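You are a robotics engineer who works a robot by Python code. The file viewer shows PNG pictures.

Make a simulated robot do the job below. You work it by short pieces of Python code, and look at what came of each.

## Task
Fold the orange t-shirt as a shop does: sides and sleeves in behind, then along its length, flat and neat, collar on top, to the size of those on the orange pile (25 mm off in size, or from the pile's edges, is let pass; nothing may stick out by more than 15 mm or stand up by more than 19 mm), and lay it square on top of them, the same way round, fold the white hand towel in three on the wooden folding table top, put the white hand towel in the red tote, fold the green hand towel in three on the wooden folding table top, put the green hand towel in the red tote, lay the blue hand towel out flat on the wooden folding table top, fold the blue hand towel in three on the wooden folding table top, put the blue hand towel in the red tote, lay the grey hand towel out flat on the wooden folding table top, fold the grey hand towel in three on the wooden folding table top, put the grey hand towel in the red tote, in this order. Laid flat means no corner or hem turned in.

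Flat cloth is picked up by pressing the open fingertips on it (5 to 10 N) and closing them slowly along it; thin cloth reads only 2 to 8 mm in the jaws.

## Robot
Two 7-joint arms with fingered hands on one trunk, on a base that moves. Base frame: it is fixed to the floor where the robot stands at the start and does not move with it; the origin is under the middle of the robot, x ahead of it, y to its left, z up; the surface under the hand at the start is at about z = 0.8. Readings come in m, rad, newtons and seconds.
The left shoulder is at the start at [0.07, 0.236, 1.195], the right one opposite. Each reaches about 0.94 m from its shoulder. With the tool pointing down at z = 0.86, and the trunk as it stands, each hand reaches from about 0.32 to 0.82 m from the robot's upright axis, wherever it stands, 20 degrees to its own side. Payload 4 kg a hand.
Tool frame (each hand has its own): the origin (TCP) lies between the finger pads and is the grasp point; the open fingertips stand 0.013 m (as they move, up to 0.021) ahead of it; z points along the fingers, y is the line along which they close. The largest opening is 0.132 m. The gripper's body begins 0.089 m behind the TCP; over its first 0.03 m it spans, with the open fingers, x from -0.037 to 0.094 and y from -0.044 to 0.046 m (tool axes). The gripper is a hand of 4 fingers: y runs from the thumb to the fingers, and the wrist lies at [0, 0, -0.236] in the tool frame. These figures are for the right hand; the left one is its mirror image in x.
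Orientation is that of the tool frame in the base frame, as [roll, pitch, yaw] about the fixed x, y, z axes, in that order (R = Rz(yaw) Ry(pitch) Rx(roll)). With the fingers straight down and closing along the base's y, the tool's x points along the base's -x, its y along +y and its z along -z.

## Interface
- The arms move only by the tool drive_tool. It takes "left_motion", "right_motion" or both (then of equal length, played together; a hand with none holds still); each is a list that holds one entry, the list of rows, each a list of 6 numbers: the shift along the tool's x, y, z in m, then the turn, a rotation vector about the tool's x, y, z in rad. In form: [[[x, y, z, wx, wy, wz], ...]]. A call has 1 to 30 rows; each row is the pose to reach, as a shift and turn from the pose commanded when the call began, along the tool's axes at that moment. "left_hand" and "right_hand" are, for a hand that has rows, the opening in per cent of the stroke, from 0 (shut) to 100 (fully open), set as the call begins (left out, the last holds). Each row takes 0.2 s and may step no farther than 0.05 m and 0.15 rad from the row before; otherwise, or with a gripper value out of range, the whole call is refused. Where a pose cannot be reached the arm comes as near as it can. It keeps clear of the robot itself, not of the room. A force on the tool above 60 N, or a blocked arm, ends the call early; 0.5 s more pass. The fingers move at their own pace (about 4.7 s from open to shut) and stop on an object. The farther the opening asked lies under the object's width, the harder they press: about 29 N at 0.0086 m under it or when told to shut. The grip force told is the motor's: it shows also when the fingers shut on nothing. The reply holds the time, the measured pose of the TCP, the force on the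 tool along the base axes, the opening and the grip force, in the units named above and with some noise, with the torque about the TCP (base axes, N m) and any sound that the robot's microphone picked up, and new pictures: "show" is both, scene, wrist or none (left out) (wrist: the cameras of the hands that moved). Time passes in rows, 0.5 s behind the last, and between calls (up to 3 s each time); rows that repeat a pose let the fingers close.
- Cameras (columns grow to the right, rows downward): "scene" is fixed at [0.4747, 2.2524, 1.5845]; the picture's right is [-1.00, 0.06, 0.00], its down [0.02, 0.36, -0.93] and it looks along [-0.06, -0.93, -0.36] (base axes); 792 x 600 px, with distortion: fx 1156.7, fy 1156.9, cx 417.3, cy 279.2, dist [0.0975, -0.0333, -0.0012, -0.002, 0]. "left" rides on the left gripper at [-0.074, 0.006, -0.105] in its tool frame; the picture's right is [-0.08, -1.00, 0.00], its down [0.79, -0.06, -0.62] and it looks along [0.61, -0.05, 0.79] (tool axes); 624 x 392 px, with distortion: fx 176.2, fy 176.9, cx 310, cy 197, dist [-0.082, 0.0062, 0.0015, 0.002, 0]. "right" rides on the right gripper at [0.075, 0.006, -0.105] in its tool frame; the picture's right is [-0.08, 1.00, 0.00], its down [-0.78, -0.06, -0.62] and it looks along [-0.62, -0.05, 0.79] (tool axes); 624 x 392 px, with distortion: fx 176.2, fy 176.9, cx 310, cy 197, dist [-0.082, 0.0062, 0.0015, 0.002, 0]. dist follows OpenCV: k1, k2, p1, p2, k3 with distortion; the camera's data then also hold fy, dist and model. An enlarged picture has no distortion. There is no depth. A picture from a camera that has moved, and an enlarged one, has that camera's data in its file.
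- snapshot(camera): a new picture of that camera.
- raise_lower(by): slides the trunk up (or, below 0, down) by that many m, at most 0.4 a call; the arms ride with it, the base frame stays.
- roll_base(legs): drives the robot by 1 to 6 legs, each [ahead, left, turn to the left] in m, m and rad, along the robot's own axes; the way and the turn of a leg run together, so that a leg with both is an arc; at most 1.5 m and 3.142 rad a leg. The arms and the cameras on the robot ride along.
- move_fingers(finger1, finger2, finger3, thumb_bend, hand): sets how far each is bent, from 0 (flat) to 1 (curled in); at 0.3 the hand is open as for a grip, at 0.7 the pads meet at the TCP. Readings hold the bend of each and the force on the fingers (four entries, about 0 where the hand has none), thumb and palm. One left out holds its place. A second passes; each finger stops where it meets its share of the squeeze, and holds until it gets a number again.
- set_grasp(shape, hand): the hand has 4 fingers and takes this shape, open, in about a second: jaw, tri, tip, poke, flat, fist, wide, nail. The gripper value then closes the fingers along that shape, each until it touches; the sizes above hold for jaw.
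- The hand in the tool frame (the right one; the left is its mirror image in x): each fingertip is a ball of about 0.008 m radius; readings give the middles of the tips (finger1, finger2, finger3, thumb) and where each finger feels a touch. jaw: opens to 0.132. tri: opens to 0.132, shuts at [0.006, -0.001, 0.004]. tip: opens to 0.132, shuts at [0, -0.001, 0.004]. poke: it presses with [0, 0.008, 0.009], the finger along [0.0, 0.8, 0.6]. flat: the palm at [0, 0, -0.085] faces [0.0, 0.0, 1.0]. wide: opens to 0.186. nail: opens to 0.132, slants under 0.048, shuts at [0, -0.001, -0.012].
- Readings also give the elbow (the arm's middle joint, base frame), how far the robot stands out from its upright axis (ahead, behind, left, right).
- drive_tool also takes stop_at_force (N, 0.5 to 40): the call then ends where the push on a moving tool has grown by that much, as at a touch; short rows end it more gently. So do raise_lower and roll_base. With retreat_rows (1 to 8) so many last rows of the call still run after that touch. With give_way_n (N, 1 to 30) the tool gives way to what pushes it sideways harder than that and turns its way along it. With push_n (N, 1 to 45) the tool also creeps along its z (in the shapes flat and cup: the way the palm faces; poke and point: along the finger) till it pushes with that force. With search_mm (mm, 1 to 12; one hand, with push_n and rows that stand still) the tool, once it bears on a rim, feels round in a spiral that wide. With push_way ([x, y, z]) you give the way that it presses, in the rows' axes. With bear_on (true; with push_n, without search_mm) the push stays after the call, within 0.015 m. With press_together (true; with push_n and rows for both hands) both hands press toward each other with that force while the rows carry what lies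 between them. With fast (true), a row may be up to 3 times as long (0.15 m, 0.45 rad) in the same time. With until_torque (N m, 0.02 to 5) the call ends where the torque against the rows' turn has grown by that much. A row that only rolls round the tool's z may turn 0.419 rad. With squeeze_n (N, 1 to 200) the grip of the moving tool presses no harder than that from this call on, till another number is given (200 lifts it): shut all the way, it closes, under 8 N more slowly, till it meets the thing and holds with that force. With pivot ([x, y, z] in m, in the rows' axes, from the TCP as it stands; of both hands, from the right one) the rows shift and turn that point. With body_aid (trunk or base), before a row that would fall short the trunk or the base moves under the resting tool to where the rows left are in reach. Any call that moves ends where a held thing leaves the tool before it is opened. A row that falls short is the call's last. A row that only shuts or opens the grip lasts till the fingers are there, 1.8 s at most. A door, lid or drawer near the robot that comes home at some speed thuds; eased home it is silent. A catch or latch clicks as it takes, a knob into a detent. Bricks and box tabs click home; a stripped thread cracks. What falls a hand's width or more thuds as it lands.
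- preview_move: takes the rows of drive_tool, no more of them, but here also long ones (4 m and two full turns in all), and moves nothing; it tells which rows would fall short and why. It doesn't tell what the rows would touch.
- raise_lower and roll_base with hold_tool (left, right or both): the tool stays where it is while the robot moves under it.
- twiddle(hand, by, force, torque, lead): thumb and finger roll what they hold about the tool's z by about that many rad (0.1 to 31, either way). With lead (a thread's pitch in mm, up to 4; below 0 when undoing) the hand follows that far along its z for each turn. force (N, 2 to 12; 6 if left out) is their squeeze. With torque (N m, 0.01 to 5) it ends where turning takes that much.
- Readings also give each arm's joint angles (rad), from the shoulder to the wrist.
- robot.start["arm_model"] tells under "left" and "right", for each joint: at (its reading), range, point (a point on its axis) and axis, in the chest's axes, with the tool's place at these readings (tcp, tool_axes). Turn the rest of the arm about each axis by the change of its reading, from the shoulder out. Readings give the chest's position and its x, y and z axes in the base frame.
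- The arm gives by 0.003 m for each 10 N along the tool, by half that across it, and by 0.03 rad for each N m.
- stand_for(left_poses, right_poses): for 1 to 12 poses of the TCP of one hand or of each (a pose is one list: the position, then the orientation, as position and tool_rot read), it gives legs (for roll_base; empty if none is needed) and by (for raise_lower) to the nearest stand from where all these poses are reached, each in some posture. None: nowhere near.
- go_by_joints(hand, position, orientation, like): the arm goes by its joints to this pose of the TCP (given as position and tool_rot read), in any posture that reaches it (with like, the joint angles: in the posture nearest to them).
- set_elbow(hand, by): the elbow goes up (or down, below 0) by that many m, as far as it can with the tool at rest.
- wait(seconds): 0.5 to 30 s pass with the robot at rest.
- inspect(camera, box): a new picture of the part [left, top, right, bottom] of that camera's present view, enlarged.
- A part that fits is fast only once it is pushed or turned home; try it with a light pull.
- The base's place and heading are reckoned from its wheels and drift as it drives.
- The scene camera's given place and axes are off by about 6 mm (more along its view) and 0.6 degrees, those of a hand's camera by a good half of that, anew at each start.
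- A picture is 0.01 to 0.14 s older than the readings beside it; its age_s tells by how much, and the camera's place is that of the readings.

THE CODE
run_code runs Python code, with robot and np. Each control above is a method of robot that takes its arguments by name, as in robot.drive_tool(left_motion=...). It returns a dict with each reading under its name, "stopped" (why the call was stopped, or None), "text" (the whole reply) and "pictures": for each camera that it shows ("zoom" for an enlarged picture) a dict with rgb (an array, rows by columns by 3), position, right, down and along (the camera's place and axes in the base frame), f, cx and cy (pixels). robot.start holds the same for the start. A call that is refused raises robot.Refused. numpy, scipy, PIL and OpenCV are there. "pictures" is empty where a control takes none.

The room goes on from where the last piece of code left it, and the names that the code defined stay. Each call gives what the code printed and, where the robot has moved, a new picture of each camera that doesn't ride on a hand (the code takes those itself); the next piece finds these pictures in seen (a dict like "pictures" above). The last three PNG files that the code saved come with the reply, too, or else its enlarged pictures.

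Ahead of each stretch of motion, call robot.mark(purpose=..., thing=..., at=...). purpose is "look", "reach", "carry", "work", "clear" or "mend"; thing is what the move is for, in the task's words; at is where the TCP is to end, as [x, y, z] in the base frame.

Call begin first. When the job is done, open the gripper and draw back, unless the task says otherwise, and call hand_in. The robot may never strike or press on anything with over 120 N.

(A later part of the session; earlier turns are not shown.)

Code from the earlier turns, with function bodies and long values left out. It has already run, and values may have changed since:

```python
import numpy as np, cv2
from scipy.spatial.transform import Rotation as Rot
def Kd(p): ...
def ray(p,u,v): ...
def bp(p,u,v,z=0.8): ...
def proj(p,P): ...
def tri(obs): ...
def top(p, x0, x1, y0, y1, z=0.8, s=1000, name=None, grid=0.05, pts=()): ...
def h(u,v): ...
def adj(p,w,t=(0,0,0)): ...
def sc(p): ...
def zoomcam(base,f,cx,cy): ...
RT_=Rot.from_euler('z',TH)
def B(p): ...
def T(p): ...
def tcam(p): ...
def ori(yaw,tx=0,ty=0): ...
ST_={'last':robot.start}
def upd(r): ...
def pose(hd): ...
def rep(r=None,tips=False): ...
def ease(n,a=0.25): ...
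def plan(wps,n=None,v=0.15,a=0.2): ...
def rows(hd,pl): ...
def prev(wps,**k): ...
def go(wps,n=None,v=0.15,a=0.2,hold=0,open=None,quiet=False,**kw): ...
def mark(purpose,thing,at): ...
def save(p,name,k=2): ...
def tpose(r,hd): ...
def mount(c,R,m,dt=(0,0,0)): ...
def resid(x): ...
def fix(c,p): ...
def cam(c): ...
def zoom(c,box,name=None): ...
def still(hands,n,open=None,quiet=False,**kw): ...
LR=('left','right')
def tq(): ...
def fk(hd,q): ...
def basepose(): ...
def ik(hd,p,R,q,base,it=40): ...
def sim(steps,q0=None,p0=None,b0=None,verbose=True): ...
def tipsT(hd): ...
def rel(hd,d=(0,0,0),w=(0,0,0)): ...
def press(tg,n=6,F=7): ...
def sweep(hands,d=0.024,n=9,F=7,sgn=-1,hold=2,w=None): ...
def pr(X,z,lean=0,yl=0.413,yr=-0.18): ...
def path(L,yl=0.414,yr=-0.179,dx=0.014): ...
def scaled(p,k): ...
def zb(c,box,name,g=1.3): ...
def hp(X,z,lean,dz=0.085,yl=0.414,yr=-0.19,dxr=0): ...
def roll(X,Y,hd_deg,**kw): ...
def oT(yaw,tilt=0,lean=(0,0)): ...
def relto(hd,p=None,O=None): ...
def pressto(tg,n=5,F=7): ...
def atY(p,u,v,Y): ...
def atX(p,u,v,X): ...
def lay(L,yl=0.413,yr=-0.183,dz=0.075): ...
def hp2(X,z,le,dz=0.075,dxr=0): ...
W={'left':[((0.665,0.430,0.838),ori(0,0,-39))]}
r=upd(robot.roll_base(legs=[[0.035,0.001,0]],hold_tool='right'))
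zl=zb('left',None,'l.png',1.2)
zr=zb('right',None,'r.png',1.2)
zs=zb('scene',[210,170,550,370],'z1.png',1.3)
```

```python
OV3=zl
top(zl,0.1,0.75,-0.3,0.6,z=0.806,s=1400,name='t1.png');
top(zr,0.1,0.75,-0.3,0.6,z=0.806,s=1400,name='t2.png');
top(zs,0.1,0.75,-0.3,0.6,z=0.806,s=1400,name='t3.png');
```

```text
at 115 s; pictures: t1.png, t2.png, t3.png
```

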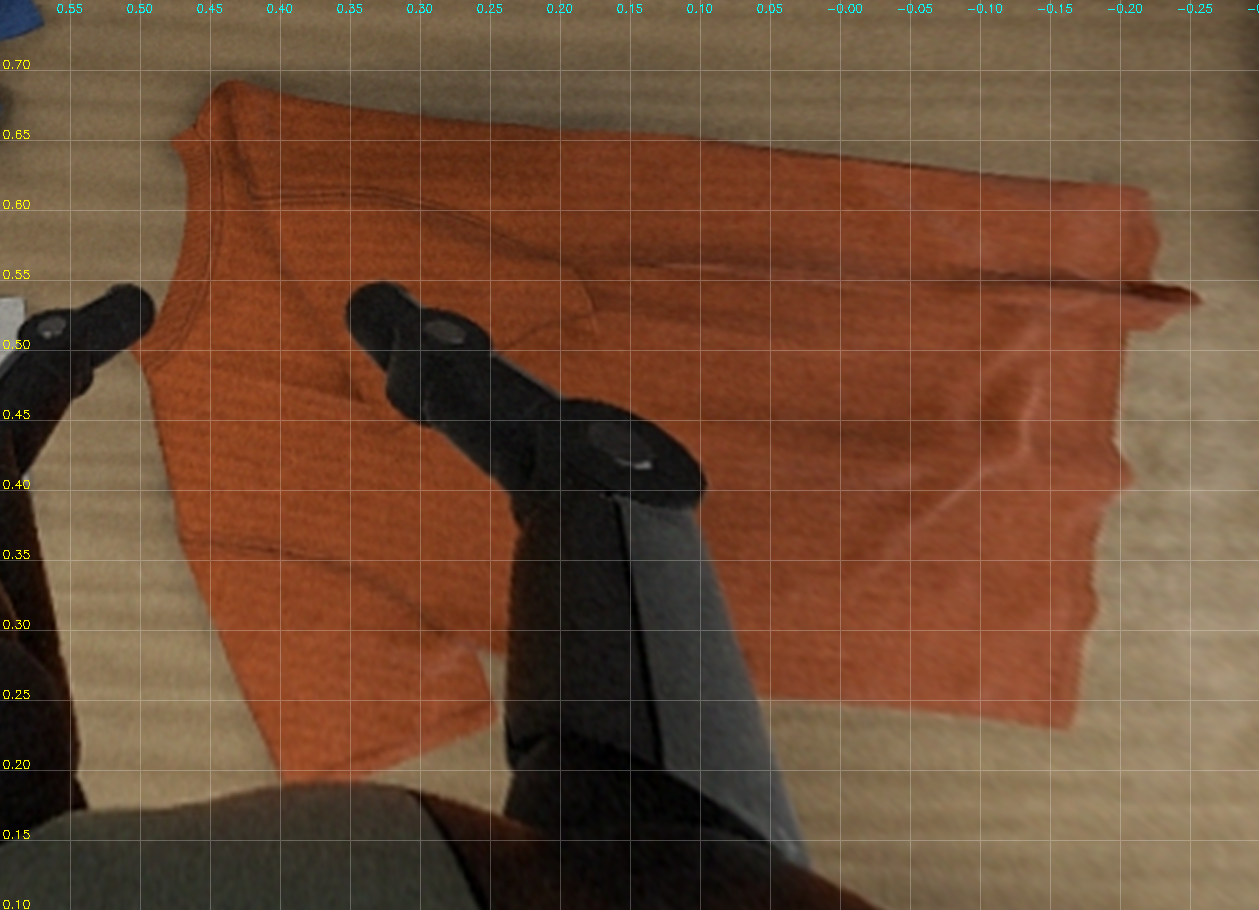

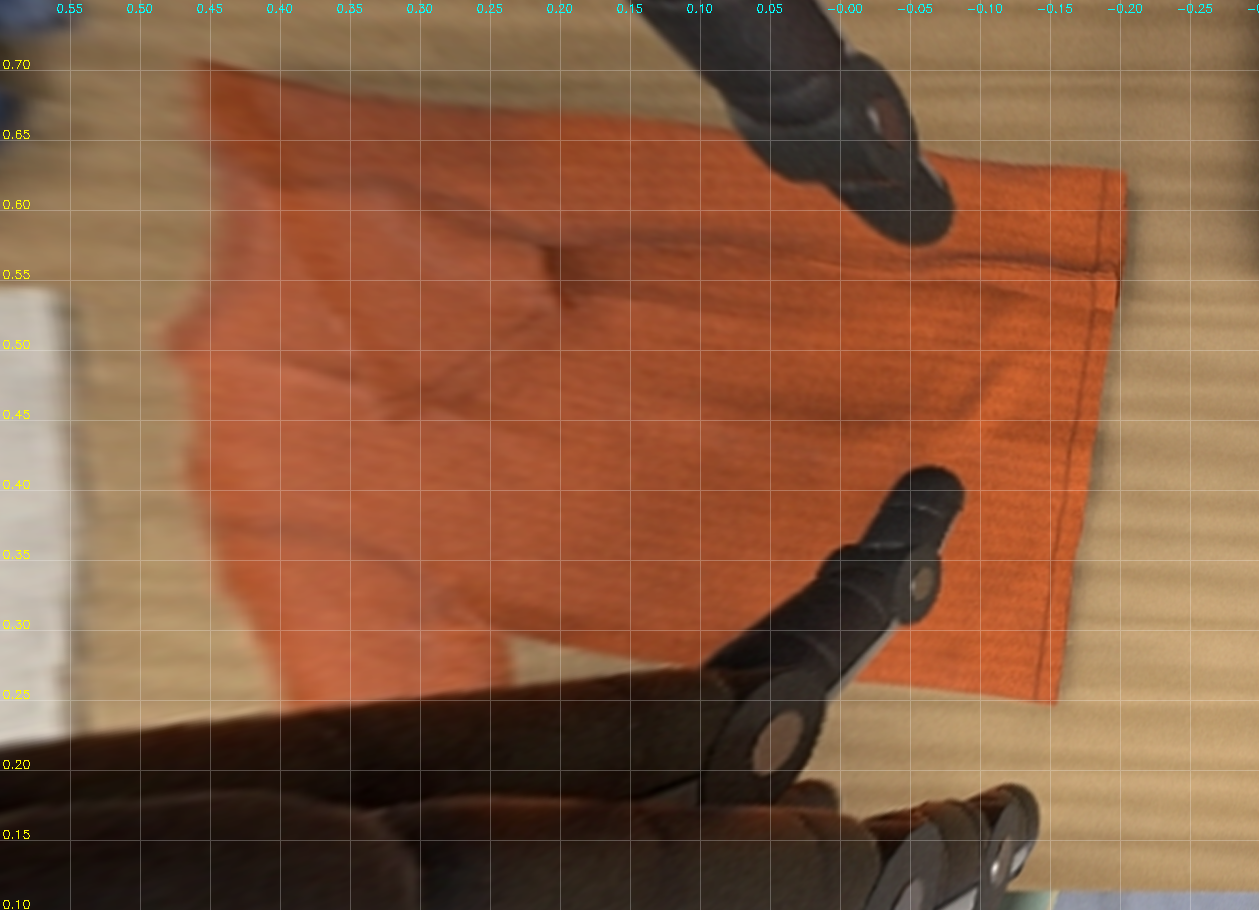

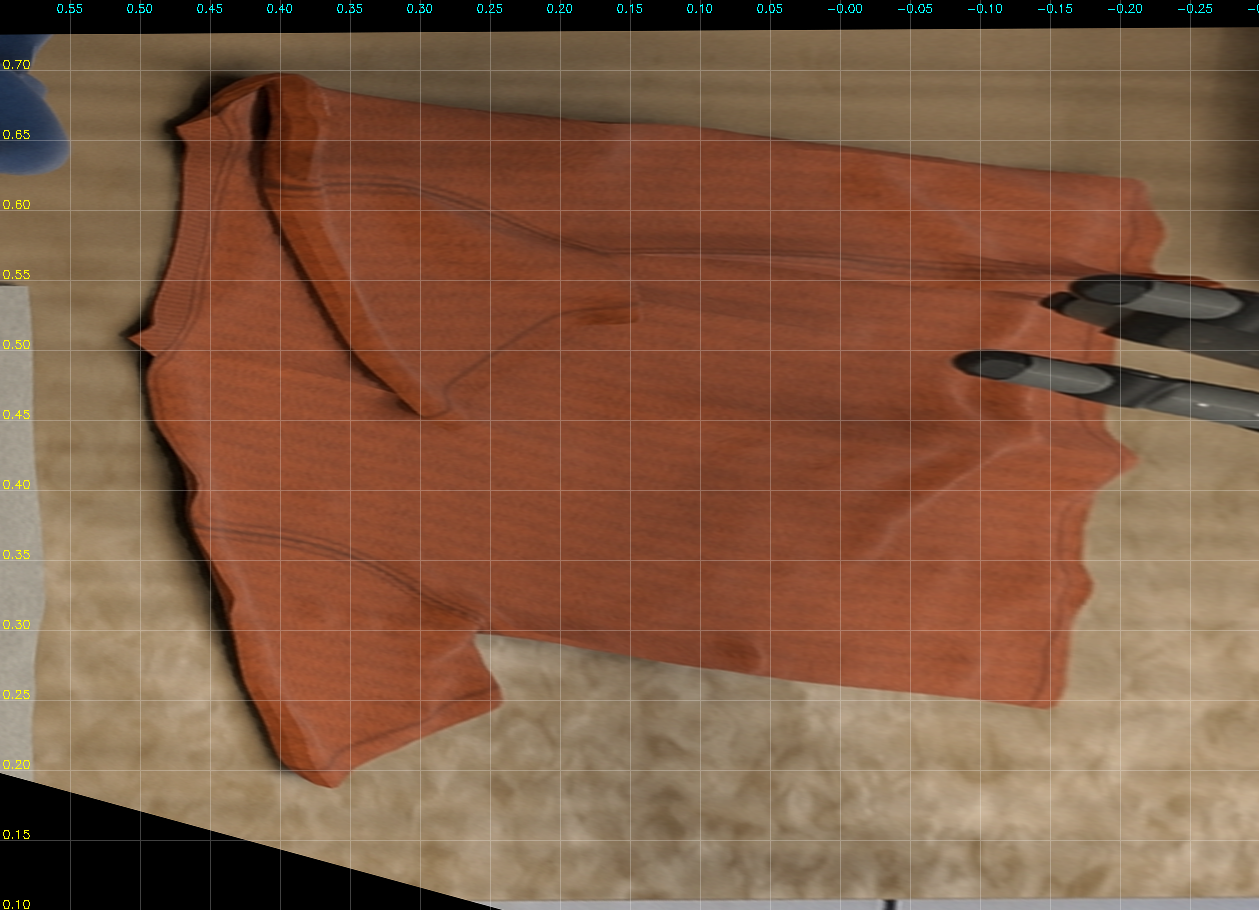

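```python
b=basepose();print(b)
q0=np.array(ST_['last']['left_joint angles'])
qL,e,pt=ik('left',(0.235,0.37,0.92),ori(22),[1.9,0.8,-2.2,2.2,-1.0,0,-1.5],b,it=200);print(qL.round(2),e,pt[3].round(2))
Rb=Rot.from_euler('z',np.radians(b[2]))
for f in np.linspace(0,1,9):
    P,M,_,pt=fk('left',q0+(qL-q0)*f);print((Rb.apply(P)+[b[0],b[1],b[3]]).round(2),(Rb.apply(pt[3])+[b[0],b[1],b[3]]).round(2),Rb.apply(M[:,2]).round(2))
for qs in (q0,qL):
  sim([(None,{'left':((0.225,0.37,0.815),ori(22)),'right':((0.26,-0.125,0.815),ori(83))}),
     (None,{'left':((0.42,0.35,1.01),ori(0)),'right':((0.355,-0.14,0.90),ori(83))}),
     (None,{'left':((0.60,0.325,0.835),ori(-20)),'right':((0.44,-0.15,0.83),ori(83,0,25))})],q0={'left':qs,'right':ST_['last']['right_joint angles']},p0={'left':(np.array((0.235,0.37,0.92)),ori(22)) if qs is qL else pose('left'),'right':pose('right')});
```

```text
[-0.10294284  0.07091694 -5.13540844  1.1924    ]
[ 2.4   1.3  -2.33  2.49 -1.45  0.19 -1.55] 0.012974483013403157 [0.11 0.62 1.26]
[0.55 0.44 1.02] [0.16 0.53 1.39] [ 0.43  0.   -0.9 ]
[0.48 0.55 1.04] [0.08 0.57 1.39] [ 0.42  0.09 -0.91]
[0.41 0.59 1.01] [0.01 0.61 1.35] [ 0.37  0.04 -0.93]
[0.36 0.56 0.96] [-0.02  0.63  1.3 ] [ 0.32 -0.09 -0.94]
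[0.33 0.49 0.92] [-0.02  0.64  1.24] [ 0.24 -0.24 -0.94]
[0.31 0.41 0.9 ] [0.01 0.65 1.2 ] [ 0.15 -0.34 -0.93]
[0.29 0.36 0.9 ] [0.05 0.64 1.19] [ 0.05 -0.34 -0.94]
[0.26 0.34 0.9 ] [0.09 0.63 1.22] [-0.02 -0.22 -0.98]
[0.24 0.37 0.92] [0.11 0.62 1.26] [-0.03 -0.01 -1.  ]
base [-0.1   0.07 -5.14  1.19] gap 0.50 | l err 0.000 q [-0.8, 2.1, 0.2, 2.5, -0.9, -0.2, -1.6] elb [0.16, 0.58, 1.31] | r err 0.000 q [1.9, 0.6, -2.2, 2.3, -1.1, -0.1, 0.0] elb [0.22, -0.37, 1.27]
base [-0.1   0.07 -5.14  1.19] gap 0.48 | l err 0.000 q [-0.6, 2.4, 0.5, 1.9, -1.1, 0.6, -2.1] elb [0.18, 0.49, 1.41] | r err 0.000 q [2.0, 0.6, -2.1, 2.0, -1.1, 0.2, -0.2] elb [0.21, -0.36, 1.32]
base [-0.1   0.07 -5.14  1.19] gap 0.44 | l err 0.061 q [-1.1, 2.5, 0.6, 1.4, -0.8, 0.4, -2.6] elb [0.28, 0.45, 1.3] | r err 0.000 q [1.7, 0.0, -2.5, 0.9, -1.3, 1.0, -0.8] elb [0.29, -0.19, 1.23]
base [-0.1   0.07 -5.14  1.19] gap 0.50 | l err 0.012 q [1.7, 1.4, -2.0, 2.5, -1.4, -0.2, -1.6] elb [0.12, 0.62, 1.19] | r err 0.000 q [1.9, 0.6, -2.2, 2.3, -1.1, -0.1, 0.0] elb [0.22, -0.37, 1.27]
base [-0.1   0.07 -5.14  1.19] gap 0.48 | l err 0.000 q [2.3, 0.9, -2.2, 1.9, -1.4, 0.4, -2.2] elb [0.2, 0.53, 1.34] | r err 0.000 q [2.0, 0.6, -2.1, 2.0, -1.1, 0.2, -0.2] elb [0.21, -0.36, 1.32]
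base [-0.1   0.07 -5.14  1.19] gap 0.40 | l err 0.000 q [1.8, 0.4, -2.4, 0.9, -1.0, 0.6, -2.8] elb [0.32, 0.38, 1.24] | r err 0.000 q [1.7, 0.0, -2.5, 0.9, -1.3, 1.0, -0.8] elb [0.29, -0.19, 1.23]
at 115 s; pictures: none, as the robot has not moved
```

```python
def gbj(hd,p,O,like=None):
    kw={} if like is None else {'like':[float(a) for a in like]}
    r=upd(robot.go_by_joints(hand=hd,position=B(p).tolist(),orientation=(RT_*O).as_euler('xyz').tolist(),**kw));rep();return r
OLs=ori(22,0,8)
qL,e,pt=ik('left',(0.245,0.385,0.91),OLs,[1.9,0.8,-2.2,2.2,-1.0,0,-1.5],b,it=200);print(qL.round(2),e)
sim([(None,{'left':((0.215,0.375,0.815),OLs)})],q0={'left':qL,'right':ST_['last']['right_joint angles']},p0={'left':(np.array((0.245,0.385,0.91)),OLs),'right':pose('right')});
mark('reach','orange t-shirt',(0.215,0.375,0.815))
gbj('left',(0.245,0.385,0.91),OLs,qL)
go({'right':[((0.32,-0.15,0.93),ori(85)),((0.265,-0.128,0.86),ori(83))]},v=0.2,open=33)
zl=zb('left',None,'l.png',1.2);zr=zb('right',None,'r.png',1.2)
```

```text
[ 2.36  1.26 -2.37  2.38 -1.45  0.26 -1.63] 0.0002997767388005623
base [-0.1   0.07 -5.14  1.19] gap 0.57 | l err 0.000 q [2.0, 1.3, -2.4, 2.4, -1.3, -0.0, -1.6] elb [0.14, 0.61, 1.23] | r err 0.000 q [2.2, 0.5, -2.2, 1.6, -1.2, 0.5, -0.6] elb [0.18, -0.34, 1.37]
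t 121.5 stopped None base [-0.109, 0.0612, 0.002] chest z 1.1919
  left [0.245  0.3854 0.9105] z [-0.14 -0.   -0.99] y [-0.37  0.93  0.05] F [-0.1 -0.1  0.4] w 0.051 g 0.1 ff [0.0, 0.1, 0.0, 0.0, 0.0, 0.0] q [ 2.37  1.27 -2.36  2.41 -1.46  0.26 -1.61] elb [0.12 0.61 1.27]
  right [ 0.4602 -0.1898  1.0195] z [ 0.1  0.  -1. ] y [-1.    0.01 -0.1 ] F [ 0.3  0.3 -0.3] w 0.0499 g 0.1 ff [0.0, 0.0, 0.0, 0.0, 0.1, 0.1] q [ 2.22  0.56 -2.12  1.67 -1.27  0.43 -0.61] elb [ 0.19 -0.35  1.36]
t 124.1 stopped None base [-0.109, 0.0612, 0.002] chest z 1.1931
  left [0.245  0.385  0.9105] z [-0.14 -0.   -0.99] y [-0.37  0.93  0.05] F [-0.  -0.2 -0.1] w 0.051 g 0.1 ff [0.0, 0.0, 0.0, 0.0, 0.0, 0.1] q [ 2.37  1.27 -2.36  2.41 -1.46  0.26 -1.61] elb [0.12 0.61 1.27]
  right [ 0.2663 -0.1297  0.8584] z [ 0.01 -0.   -1.  ] y [-0.99  0.12 -0.01] F [ 0.4  0.4 -0.1] w 0.0433 g 0.0 ff [0.0, 0.0, 0.0, 0.1, 0.0, 0.0] q [ 1.96  0.64 -2.12  2.32 -1.14  0.02  0.06] elb [ 0.21 -0.38  1.29]
at 124 s; pictures: scene, l.png, r.png
```

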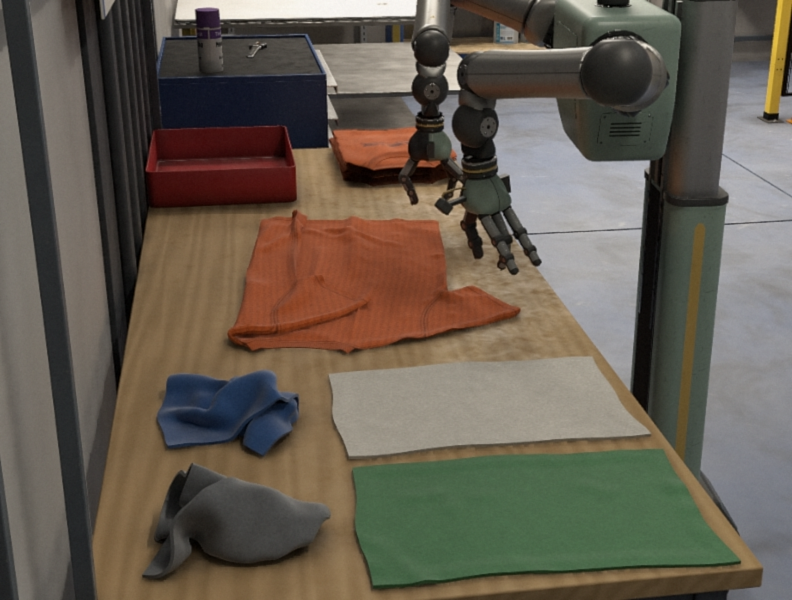

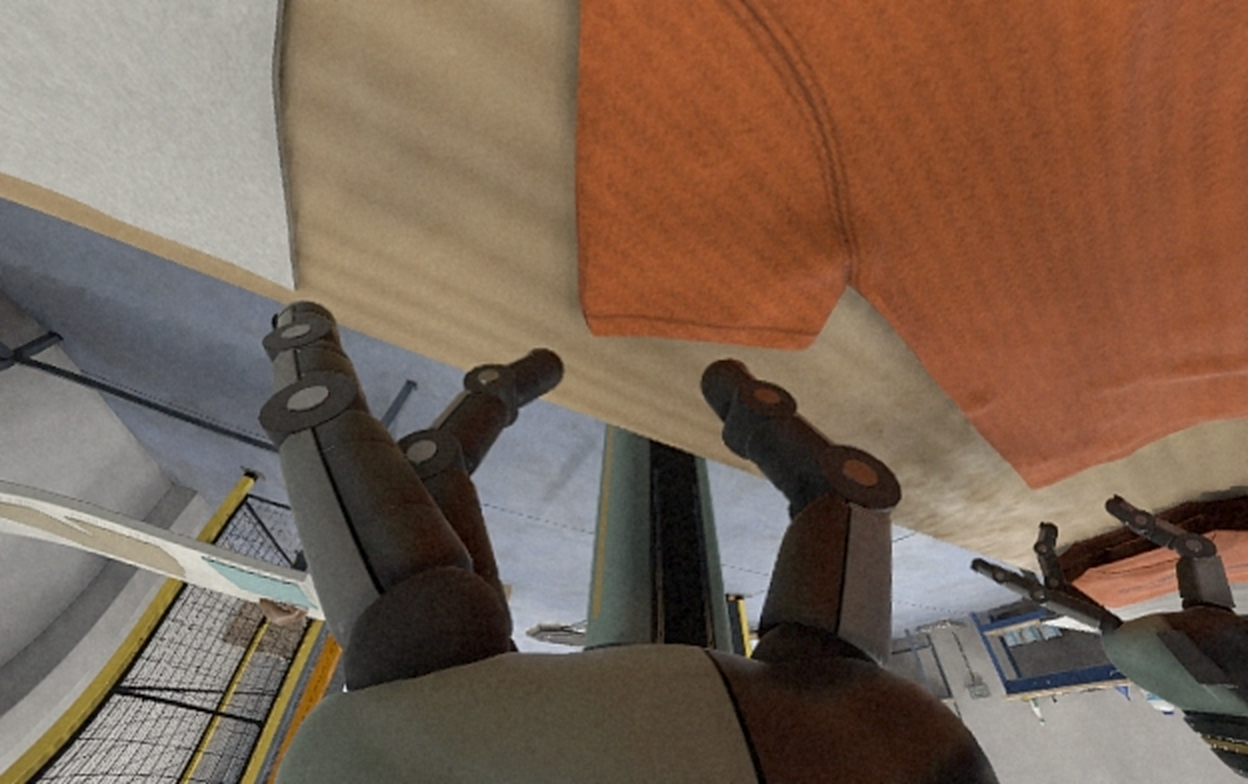

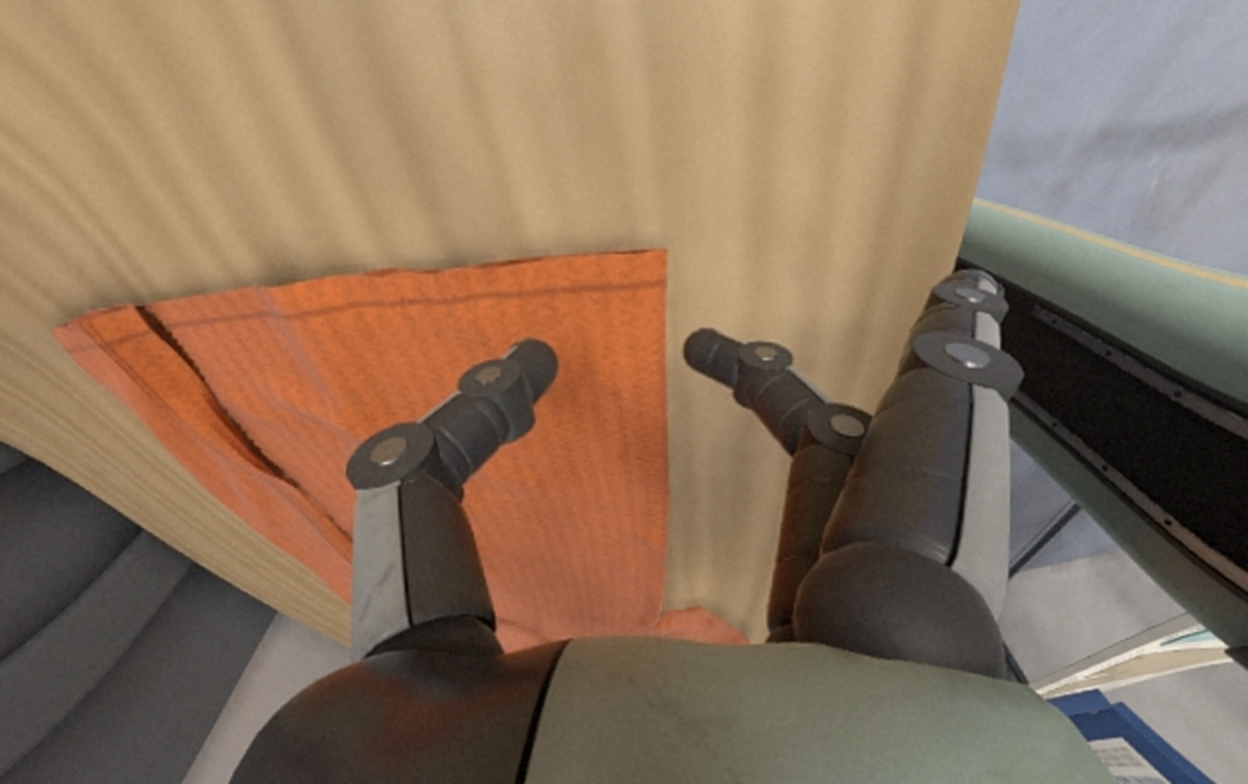

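```python
print('L',[bp(zl,*a,0.807).round(4) for a in((593,335),(583,305),(577,240),(575,150),(580,10),(810,349),(849,286),(1033,488),(293,290))])
print('R',[bp(zr,*a,0.804).round(4) for a in((666,249),(665,300),(667,500),(660,615),(400,270),(53,330))])
zl2=zb('left',[270,90,430,190],'l.png',1.3)
```

```text
L [array([0.1828, 0.3866, 0.807 ]), array([0.2012, 0.4018, 0.807 ]), array([0.2386, 0.4212, 0.807 ]), array([0.2797, 0.4393, 0.807 ]), array([0.329 , 0.4581, 0.807 ]), array([0.2465, 0.2495, 0.807 ]), array([0.293 , 0.2656, 0.807 ]), array([ 0.2417, -0.1323,  0.807 ]), array([0.1185, 0.5916, 0.807 ])]
R [array([ 0.2434, -0.149 ,  0.804 ]), array([ 0.2468, -0.1253,  0.804 ]), array([0.2642, 0.0322, 0.804 ]), array([0.2981, 0.2604, 0.804 ]), array([ 0.3669, -0.166 ,  0.804 ]), array([ 0.6415, -0.2003,  0.804 ])]
at 124 s; pictures: l.png
```

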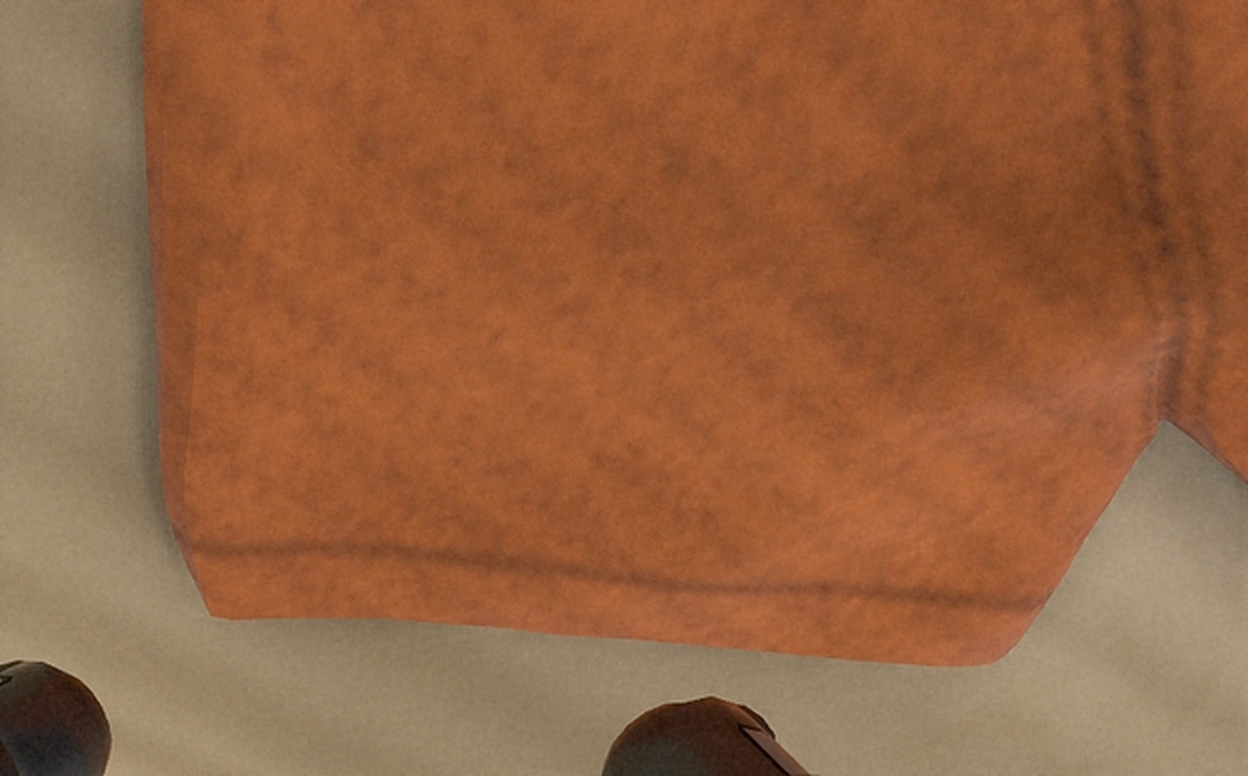

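```python
def oP(yaw,tilt=0,pitch=0): return ori(yaw)*Rot.from_euler('y',np.radians(pitch))*Rot.from_euler('x',np.radians(tilt))
OLs=oP(27,1.2,5);ORs=oP(83.4,1.3)
go({'left':[((0.217,0.392,0.85),OLs),((0.2144,0.3925,0.822),OLs)],'right':[((0.262,-0.125,0.835),ORs),((0.261,-0.124,0.821),ORs)]},v=0.12,open=33,quiet=True)
pressto({'left':(None,OLs),'right':(None,ORs)},n=5,F=8);
```

```text
t 126.8 stopped None base [-0.109, 0.0613, 0.002] chest z 1.1922
  left [0.2139 0.3931 0.816 ] z [-0.07 -0.05 -1.  ] y [-0.45  0.89 -0.02] F [-0.2  1.   8.7] w 0.044 g 0.1 ff [0.1, 7.5, 0.0, 0.0, 0.1, 0.0] q [ 2.02  1.47 -2.31  2.43 -1.33 -0.11 -1.66] elb [0.08 0.64 1.2 ]
  right [ 0.2612 -0.1236  0.8134] z [ 0.02  0.   -1.  ] y [-0.99  0.11 -0.02] F [ 0.1  0.2 10.1] w 0.0447 g 0.0 ff [0.0, 5.6, 0.0, 0.0, 0.1, 0.0] q [ 1.85  0.61 -2.16  2.28 -1.09 -0.11  0.04] elb [ 0.22 -0.37  1.26]
   left tool torque [-0.18 -0.03 -0.01] tool F [ 0.5  0.9 -8.7]
   right tool torque [-0.08  0.07 -0.01] tool F [ -0.2  -0.3 -10.1]
at 127 s; pictures: scene
```

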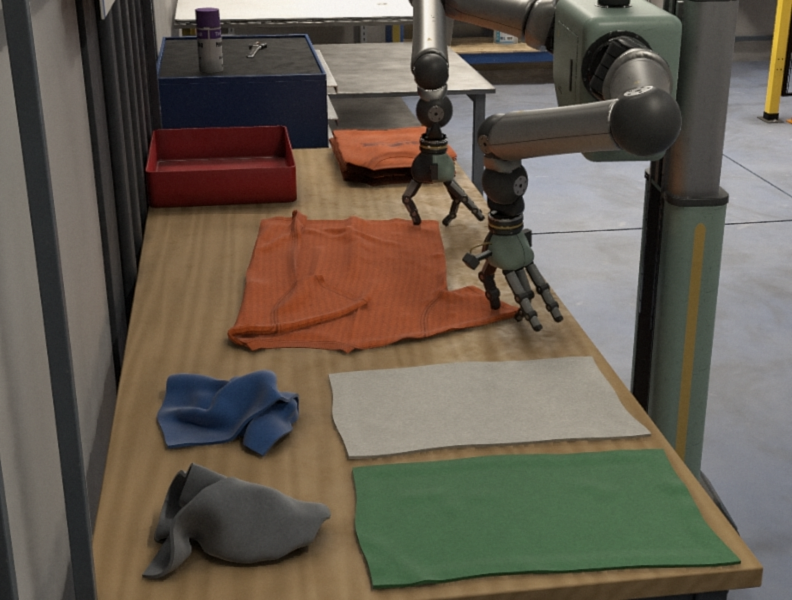

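```python
def sweep(hands,d=0.021,n=8,F=8,hold=4,tilt=None,**kw):
    args={}
    for hd in hands:
        R=pose(hd)[1];y=R.apply([0,1,0]);y[2]=0;y/=np.linalg.norm(y);t=np.radians((tilt or {}).get(hd,0));dd=d[hd] if isinstance(d,dict) else d
        rw=[rel(hd,-y*dd*min(1,(i+1.5)/n))[:3]+[float(t),0,0] for i in range(n)];args[hd+'_motion']=[rw+[rw[-1]]*hold];args[hd+'_hand']=0
    r=upd(robot.drive_tool(**args,push_n=F,**kw));rep(tips=True);return r
sweep(LR,tilt={'left':-1.1,'right':-0.4})
zl2=zb('left',[235,125,385,240],'l.png',1.3);zr2=zb('right',[235,120,385,235],'r.png',1.3)
```

```text
t 129.7 stopped None base [-0.1091, 0.0613, 0.002] chest z 1.1917
  left [0.2234 0.3752 0.8176] z [-0.08 -0.03 -1.  ] y [-0.45  0.89  0.01] F [-1.5  2.3  8.6] w 0.0 g 20.2 ff [0.1, 6.1, 0.0, 0.1, 0.1, 0.1] q [ 1.99  1.35 -2.3   2.43 -1.3  -0.09 -1.56] elb [0.12 0.62 1.21]
    tips [[-0.023, 0.1024, -0.0108], [-0.0001, 0.0078, 0.007], [0.0232, 0.1026, -0.0131], [0.0, -0.0113, 0.0044]] [0.01, 0.69, 0.0, 0.7]
  right [ 0.2829 -0.1257  0.8139] z [ 0.02  0.   -1.  ] y [-0.99  0.11 -0.02] F [1.3 0.3 6. ] w 0.0 g 28.7 ff [0.0, 0.0, 0.0, 0.1, 0.1, 0.0] q [ 1.85  0.61 -2.15  2.22 -1.09 -0.08 -0.02] elb [ 0.22 -0.37  1.26]
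    tips [[0.023, 0.0932, -0.0039], [0.0004, 0.0077, 0.0063], [-0.023, 0.097, -0.0069], [0.0002, -0.0089, 0.0033]] [0.1, 0.7, 0.07, 0.7]
at 130 s; pictures: scene, l.png, r.png
```

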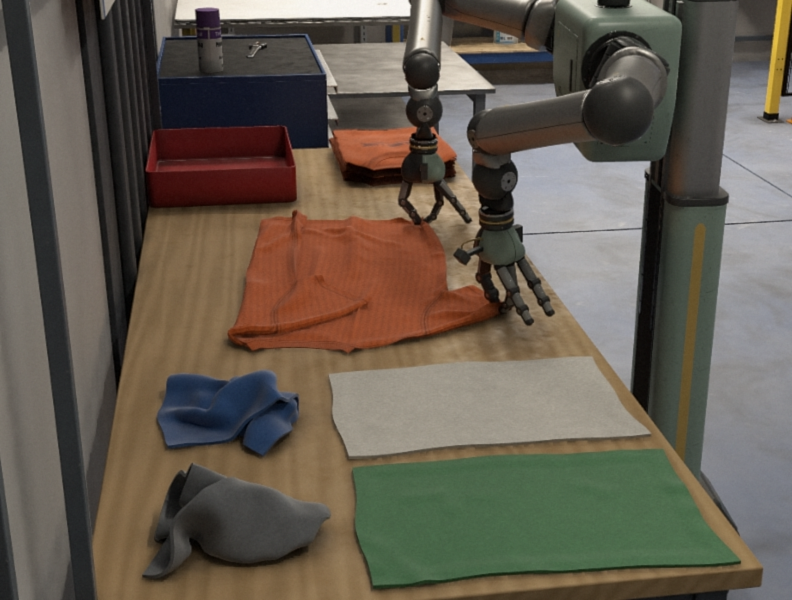

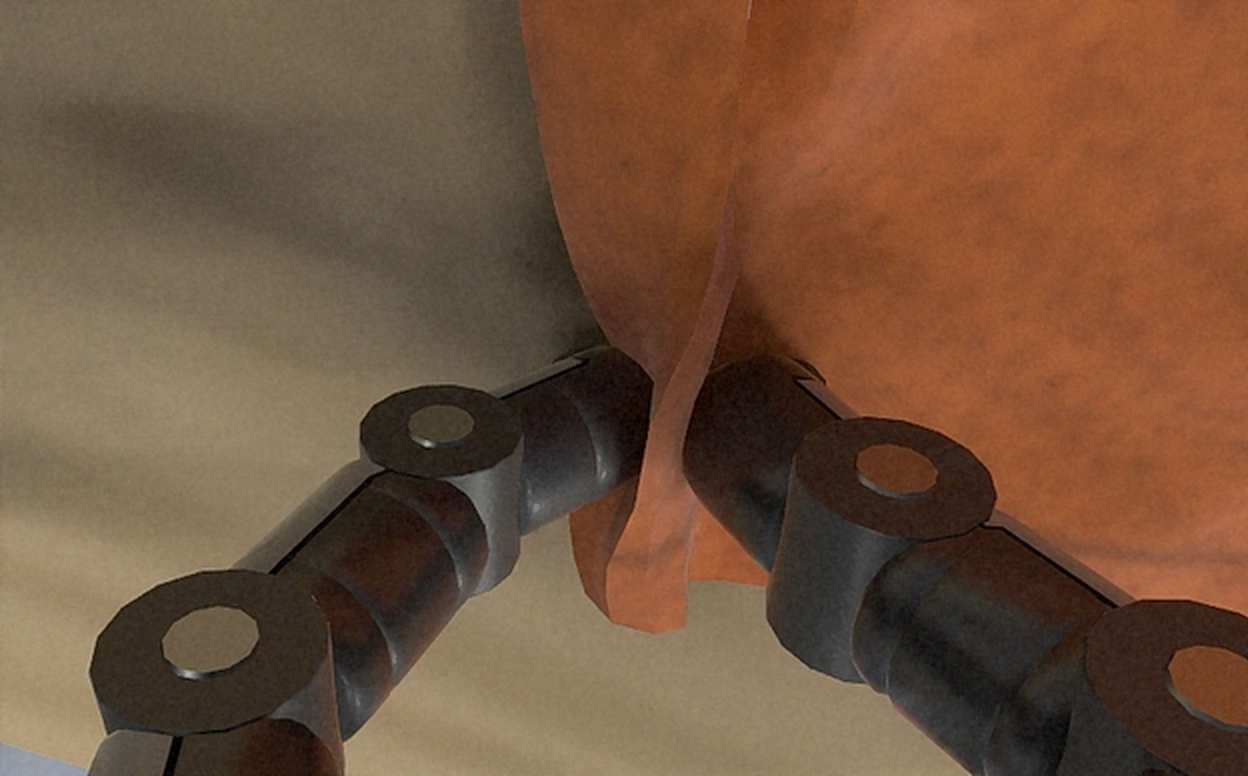

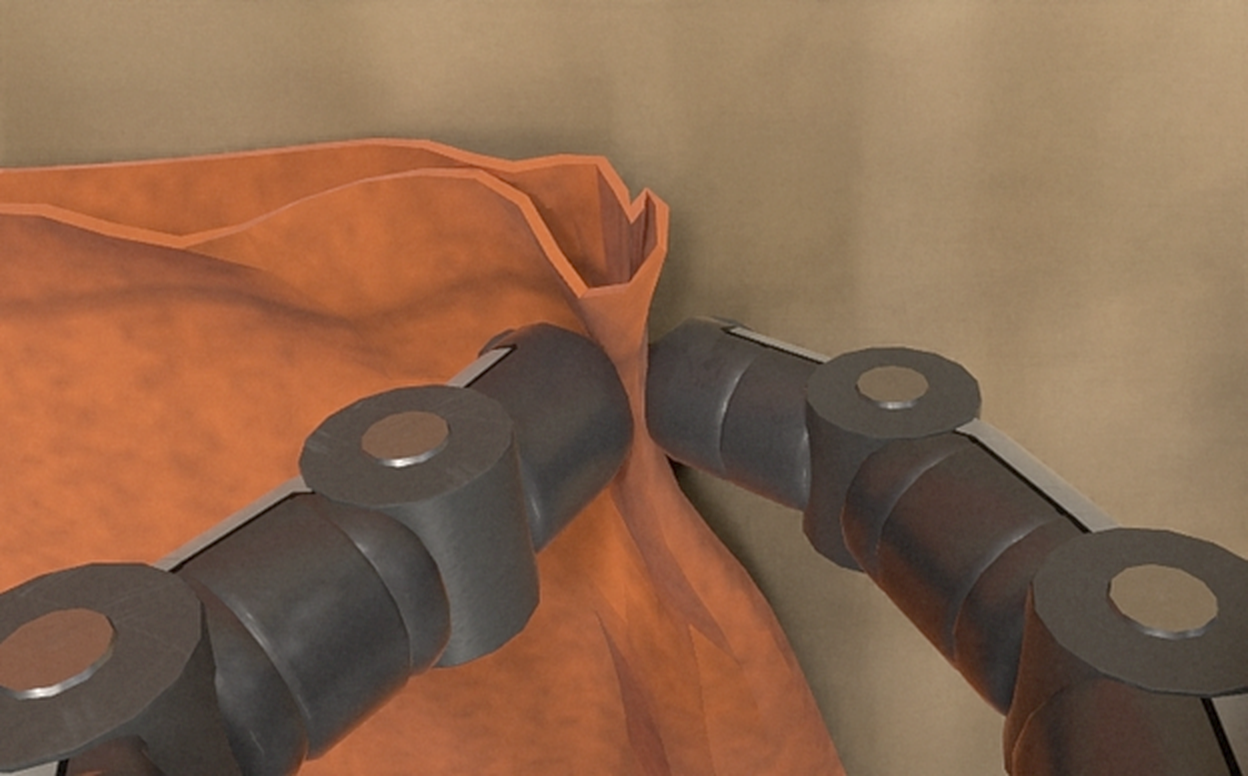

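```python
def foldpath(p0,p1,H,oris,S=(0.04,0.2,0.5,0.8,1.0)):
    p0=np.array(p0,float);p1=np.array(p1,float);out=[]
    for s_,O in zip(S,oris):
        p=p0+(p1-p0)*s_;u=abs(2*s_-1);p[2]=p[2]+H*(1-u**1.6)+(0.006 if s_<0.1 else 0);out.append((p,O))
    return out
pl,pr_=pose('left')[0],pose('right')[0]
WL=foldpath(pl,(0.590,0.334,0.842),0.155,[oP(27,0,5),oP(22,0,3),oP(5,0,0),oP(-10,0,3),oP(-15,0,5)])
WR=foldpath(pr_,(0.424,-0.146,0.828),0.062,[oP(83.4,1),oP(83.4,0),oP(83.4,-8),oP(83.4,-18),oP(83.4,-25)])
W={'left':WL,'right':WR}
r=prev(W,v=0.11)
if 'every row' in r['text']:
    mark('work','orange t-shirt',(0.59,0.334,0.842))
    go({k:v[:3] for k,v in W.items()},v=0.1,squeeze_n=12)
    zl=zb('left',None,'l.png',1.2);zr=zb('right',None,'r.png',1.2);zs=zb('scene',[210,170,550,370],'z1.png',1.3)
```

```text
every row is in reach
left fingertips at the last pose, as now bent (base frame): [[0.598, 0.481, 0.848], [0.558, 0.393, 0.833], [0.553, 0.49, 0.853], [0.555, 0.376, 0.836]]
right fingertips at the last pose, as now bent (base frame): [[0.353, -0.127, 0.867], [0.425, -0.106, 0.823], [0.352, -0.081, 0.871], [0.442, -0.107, 0.818]]
t 134.1 stopped None base [-0.109, 0.0612, 0.002] chest z 1.1926
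  left [0.4064 0.354  0.9823] z [-0.   -0.01 -1.  ] y [-0.09  1.   -0.01] F [ 0.2 -0.   0.1] w 0.0 g 11.7 ff [0.0, 0.0, 0.0, 0.1, 0.0, 0.1] q [ 2.32  0.94 -2.23  1.96 -1.38  0.37 -2.04] elb [0.19 0.55 1.33]
  right [ 0.3535 -0.1351  0.8806] z [-0.15  0.01 -0.99] y [-0.98  0.11  0.15] F [ 0.2  0.6 -0.4] w 0.0 g 12.1 ff [0.1, 0.0, 0.1, 0.0, 0.1, 0.0] q [ 1.95  0.54 -2.09  1.88 -1.21  0.35 -0.26] elb [ 0.23 -0.35  1.29]
at 134 s; pictures: scene, l.png, r.png, z1.png
```

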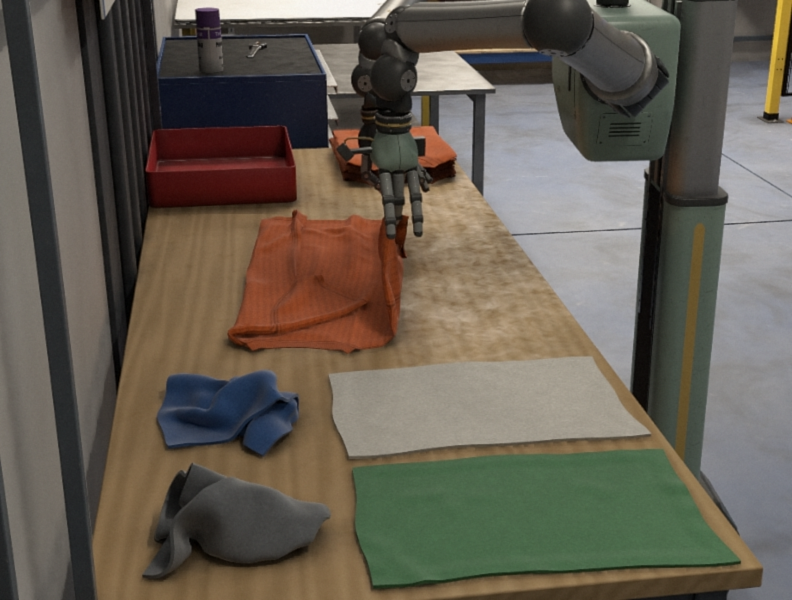

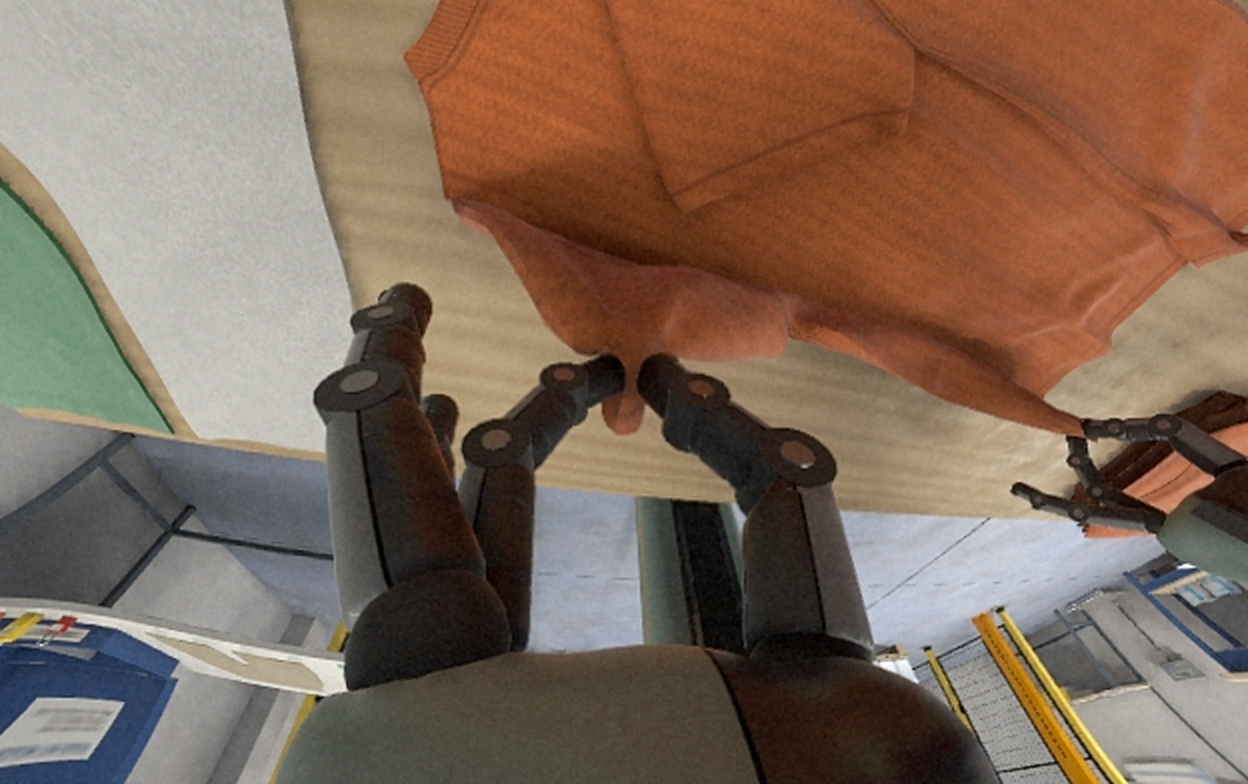

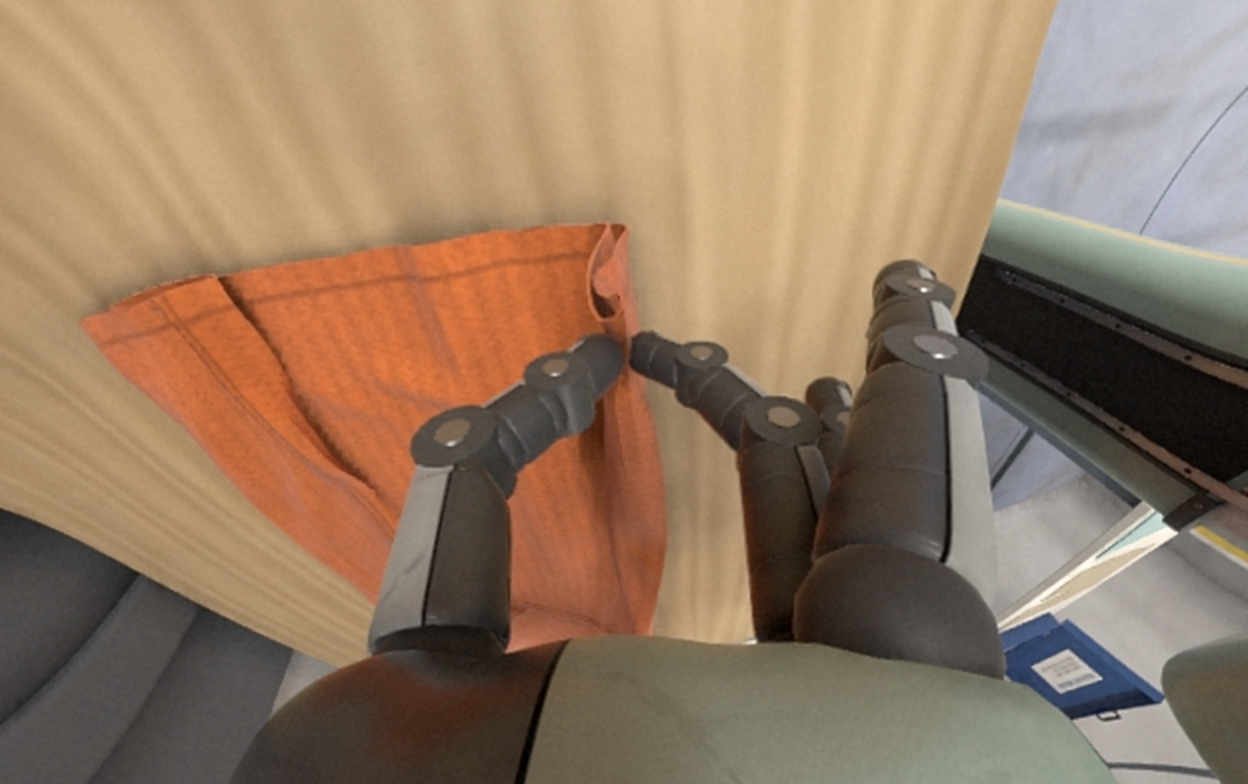

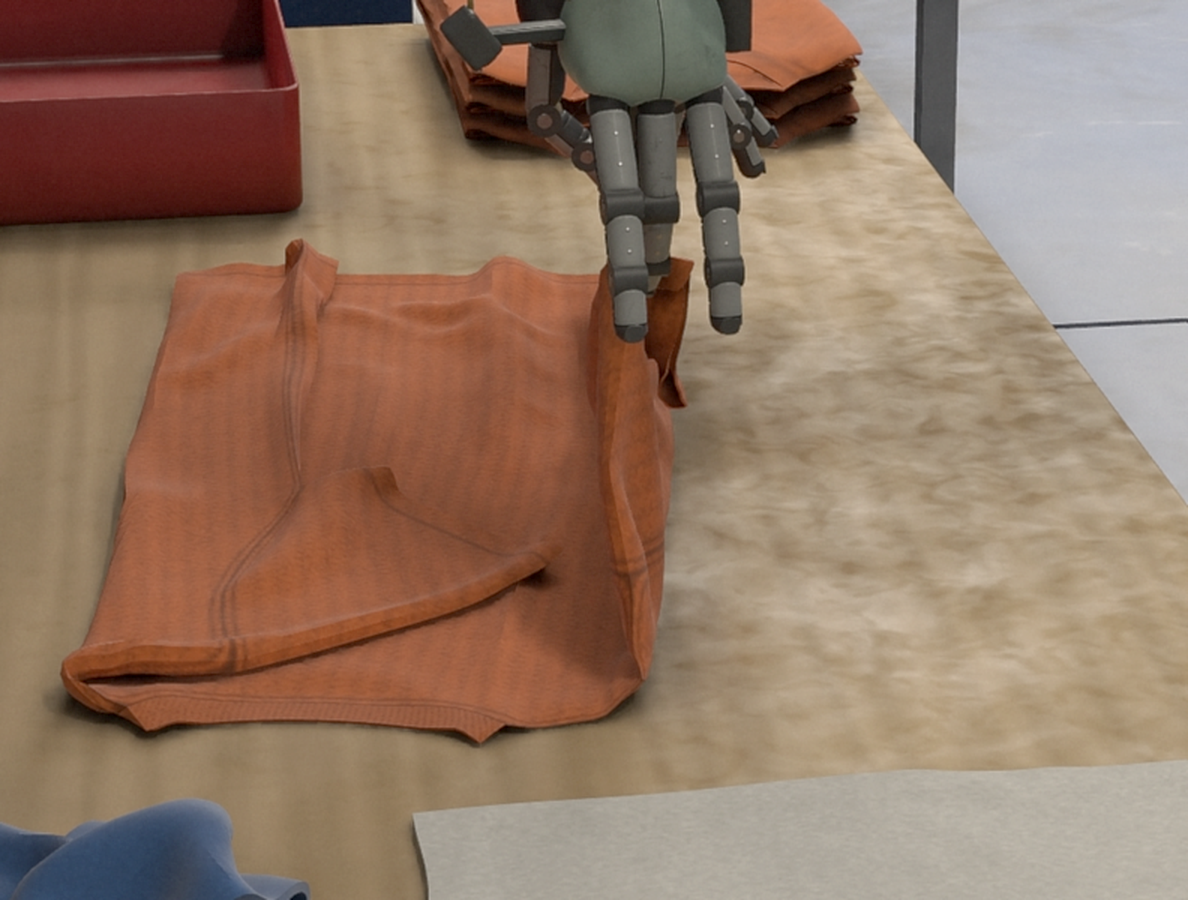

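```python
WL=[((0.50,0.343,0.925),oP(-8,0,28)),((0.578,0.335,0.852),oP(-15,0,45))]
WR=[((0.395,-0.142,0.858),oP(83.4,-18)),((0.424,-0.146,0.828),oP(83.4,-25))]
sim([([0.01,0.08,-5.1,1.192],{}),(None,{'left':WL[0],'right':WR[0]}),(None,{'left':WL[1],'right':WR[1]})]);
roll(0.01,0.08,-5.1,hold_tool='both')
W={'left':WL,'right':WR}
r=prev(W,v=0.11)
if 'every row' in r['text']:
    go(W,v=0.11)
    zl=zb('left',None,'l.png',1.2);zr=zb('right',None,'r.png',1.2);zs=zb('scene',[210,170,550,370],'z1.png',1.3)
```

```text
base [ 0.01  0.08 -5.1   1.19] gap 0.48 | l err 0.000 q [2.5, 1.1, -2.3, 2.4, -1.4, 0.4, -1.8] elb [0.24, 0.59, 1.33] | r err 0.000 q [2.0, 0.7, -2.1, 2.3, -1.2, 0.2, -0.0] elb [0.3, -0.38, 1.3]
base [ 0.01  0.08 -5.1   1.19] gap 0.45 | l err 0.000 q [2.1, 0.5, -2.5, 1.5, -1.4, 0.8, -2.5] elb [0.4, 0.43, 1.33] | r err 0.000 q [2.0, 0.6, -2.2, 2.0, -1.2, 0.4, -0.2] elb [0.33, -0.36, 1.29]
base [ 0.01  0.08 -5.1   1.19] gap 0.40 | l err 0.076 q [1.8, 0.2, -2.5, 1.1, -1.4, 0.9, -2.8] elb [0.44, 0.34, 1.24] | r err 0.000 q [1.9, 0.5, -2.3, 1.7, -1.2, 0.6, -0.4] elb [0.36, -0.32, 1.26]
t 137.6 stopped None base [0.0064, 0.0798, 0.005] chest z 1.1929
  left [0.4095 0.3539 0.9825] z [ 0.   -0.01 -1.  ] y [-0.09  1.   -0.01] F [ 0.2 -0.1  0.3] w 0.0 g 12.0 ff [0.1, 0.1, 0.0, 0.0, 0.1, 0.0] q [ 2.44  1.13 -2.18  2.4  -1.45  0.37 -1.78] elb [0.25 0.6  1.31]
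  right [ 0.3562 -0.1353  0.881 ] z [-0.15  0.01 -0.99] y [-0.98  0.11  0.15] F [ 0.4  0.6 -0.1] w 0.0 g 12.2 ff [0.1, 0.2, 0.0, 0.1, 0.0, 0.1] q [ 1.98  0.72 -2.07  2.3  -1.21  0.23 -0.02] elb [ 0.31 -0.39  1.29]
base now [ 0.014  0.079 -4.964  1.193]
left hand would fall short: row 11, 12, 13, 14, 15 (row 11: joint 3, 5 at its end (1 is at the shoulder); short by 0.01 m and 0.035 rad; no clear posture reaches the last pose from here; it does with the base 0.1 m ahead and 0.0 to the left; it does with the tool turned by [0.105, -0.209, -0.14] rad about the base axes; with body_aid the robot looks for a place from which the rows are in reach)
left fingertips at the last pose, as now bent (base frame): [[0.571, 0.461, 0.833], [0.542, 0.395, 0.847], [0.539, 0.466, 0.865], [0.54, 0.377, 0.849]]
right fingertips at the last pose, as now bent (base frame): [[0.355, -0.128, 0.865], [0.425, -0.107, 0.826], [0.364, -0.082, 0.857], [0.442, -0.107, 0.821]]
at 138 s; pictures: scene
```

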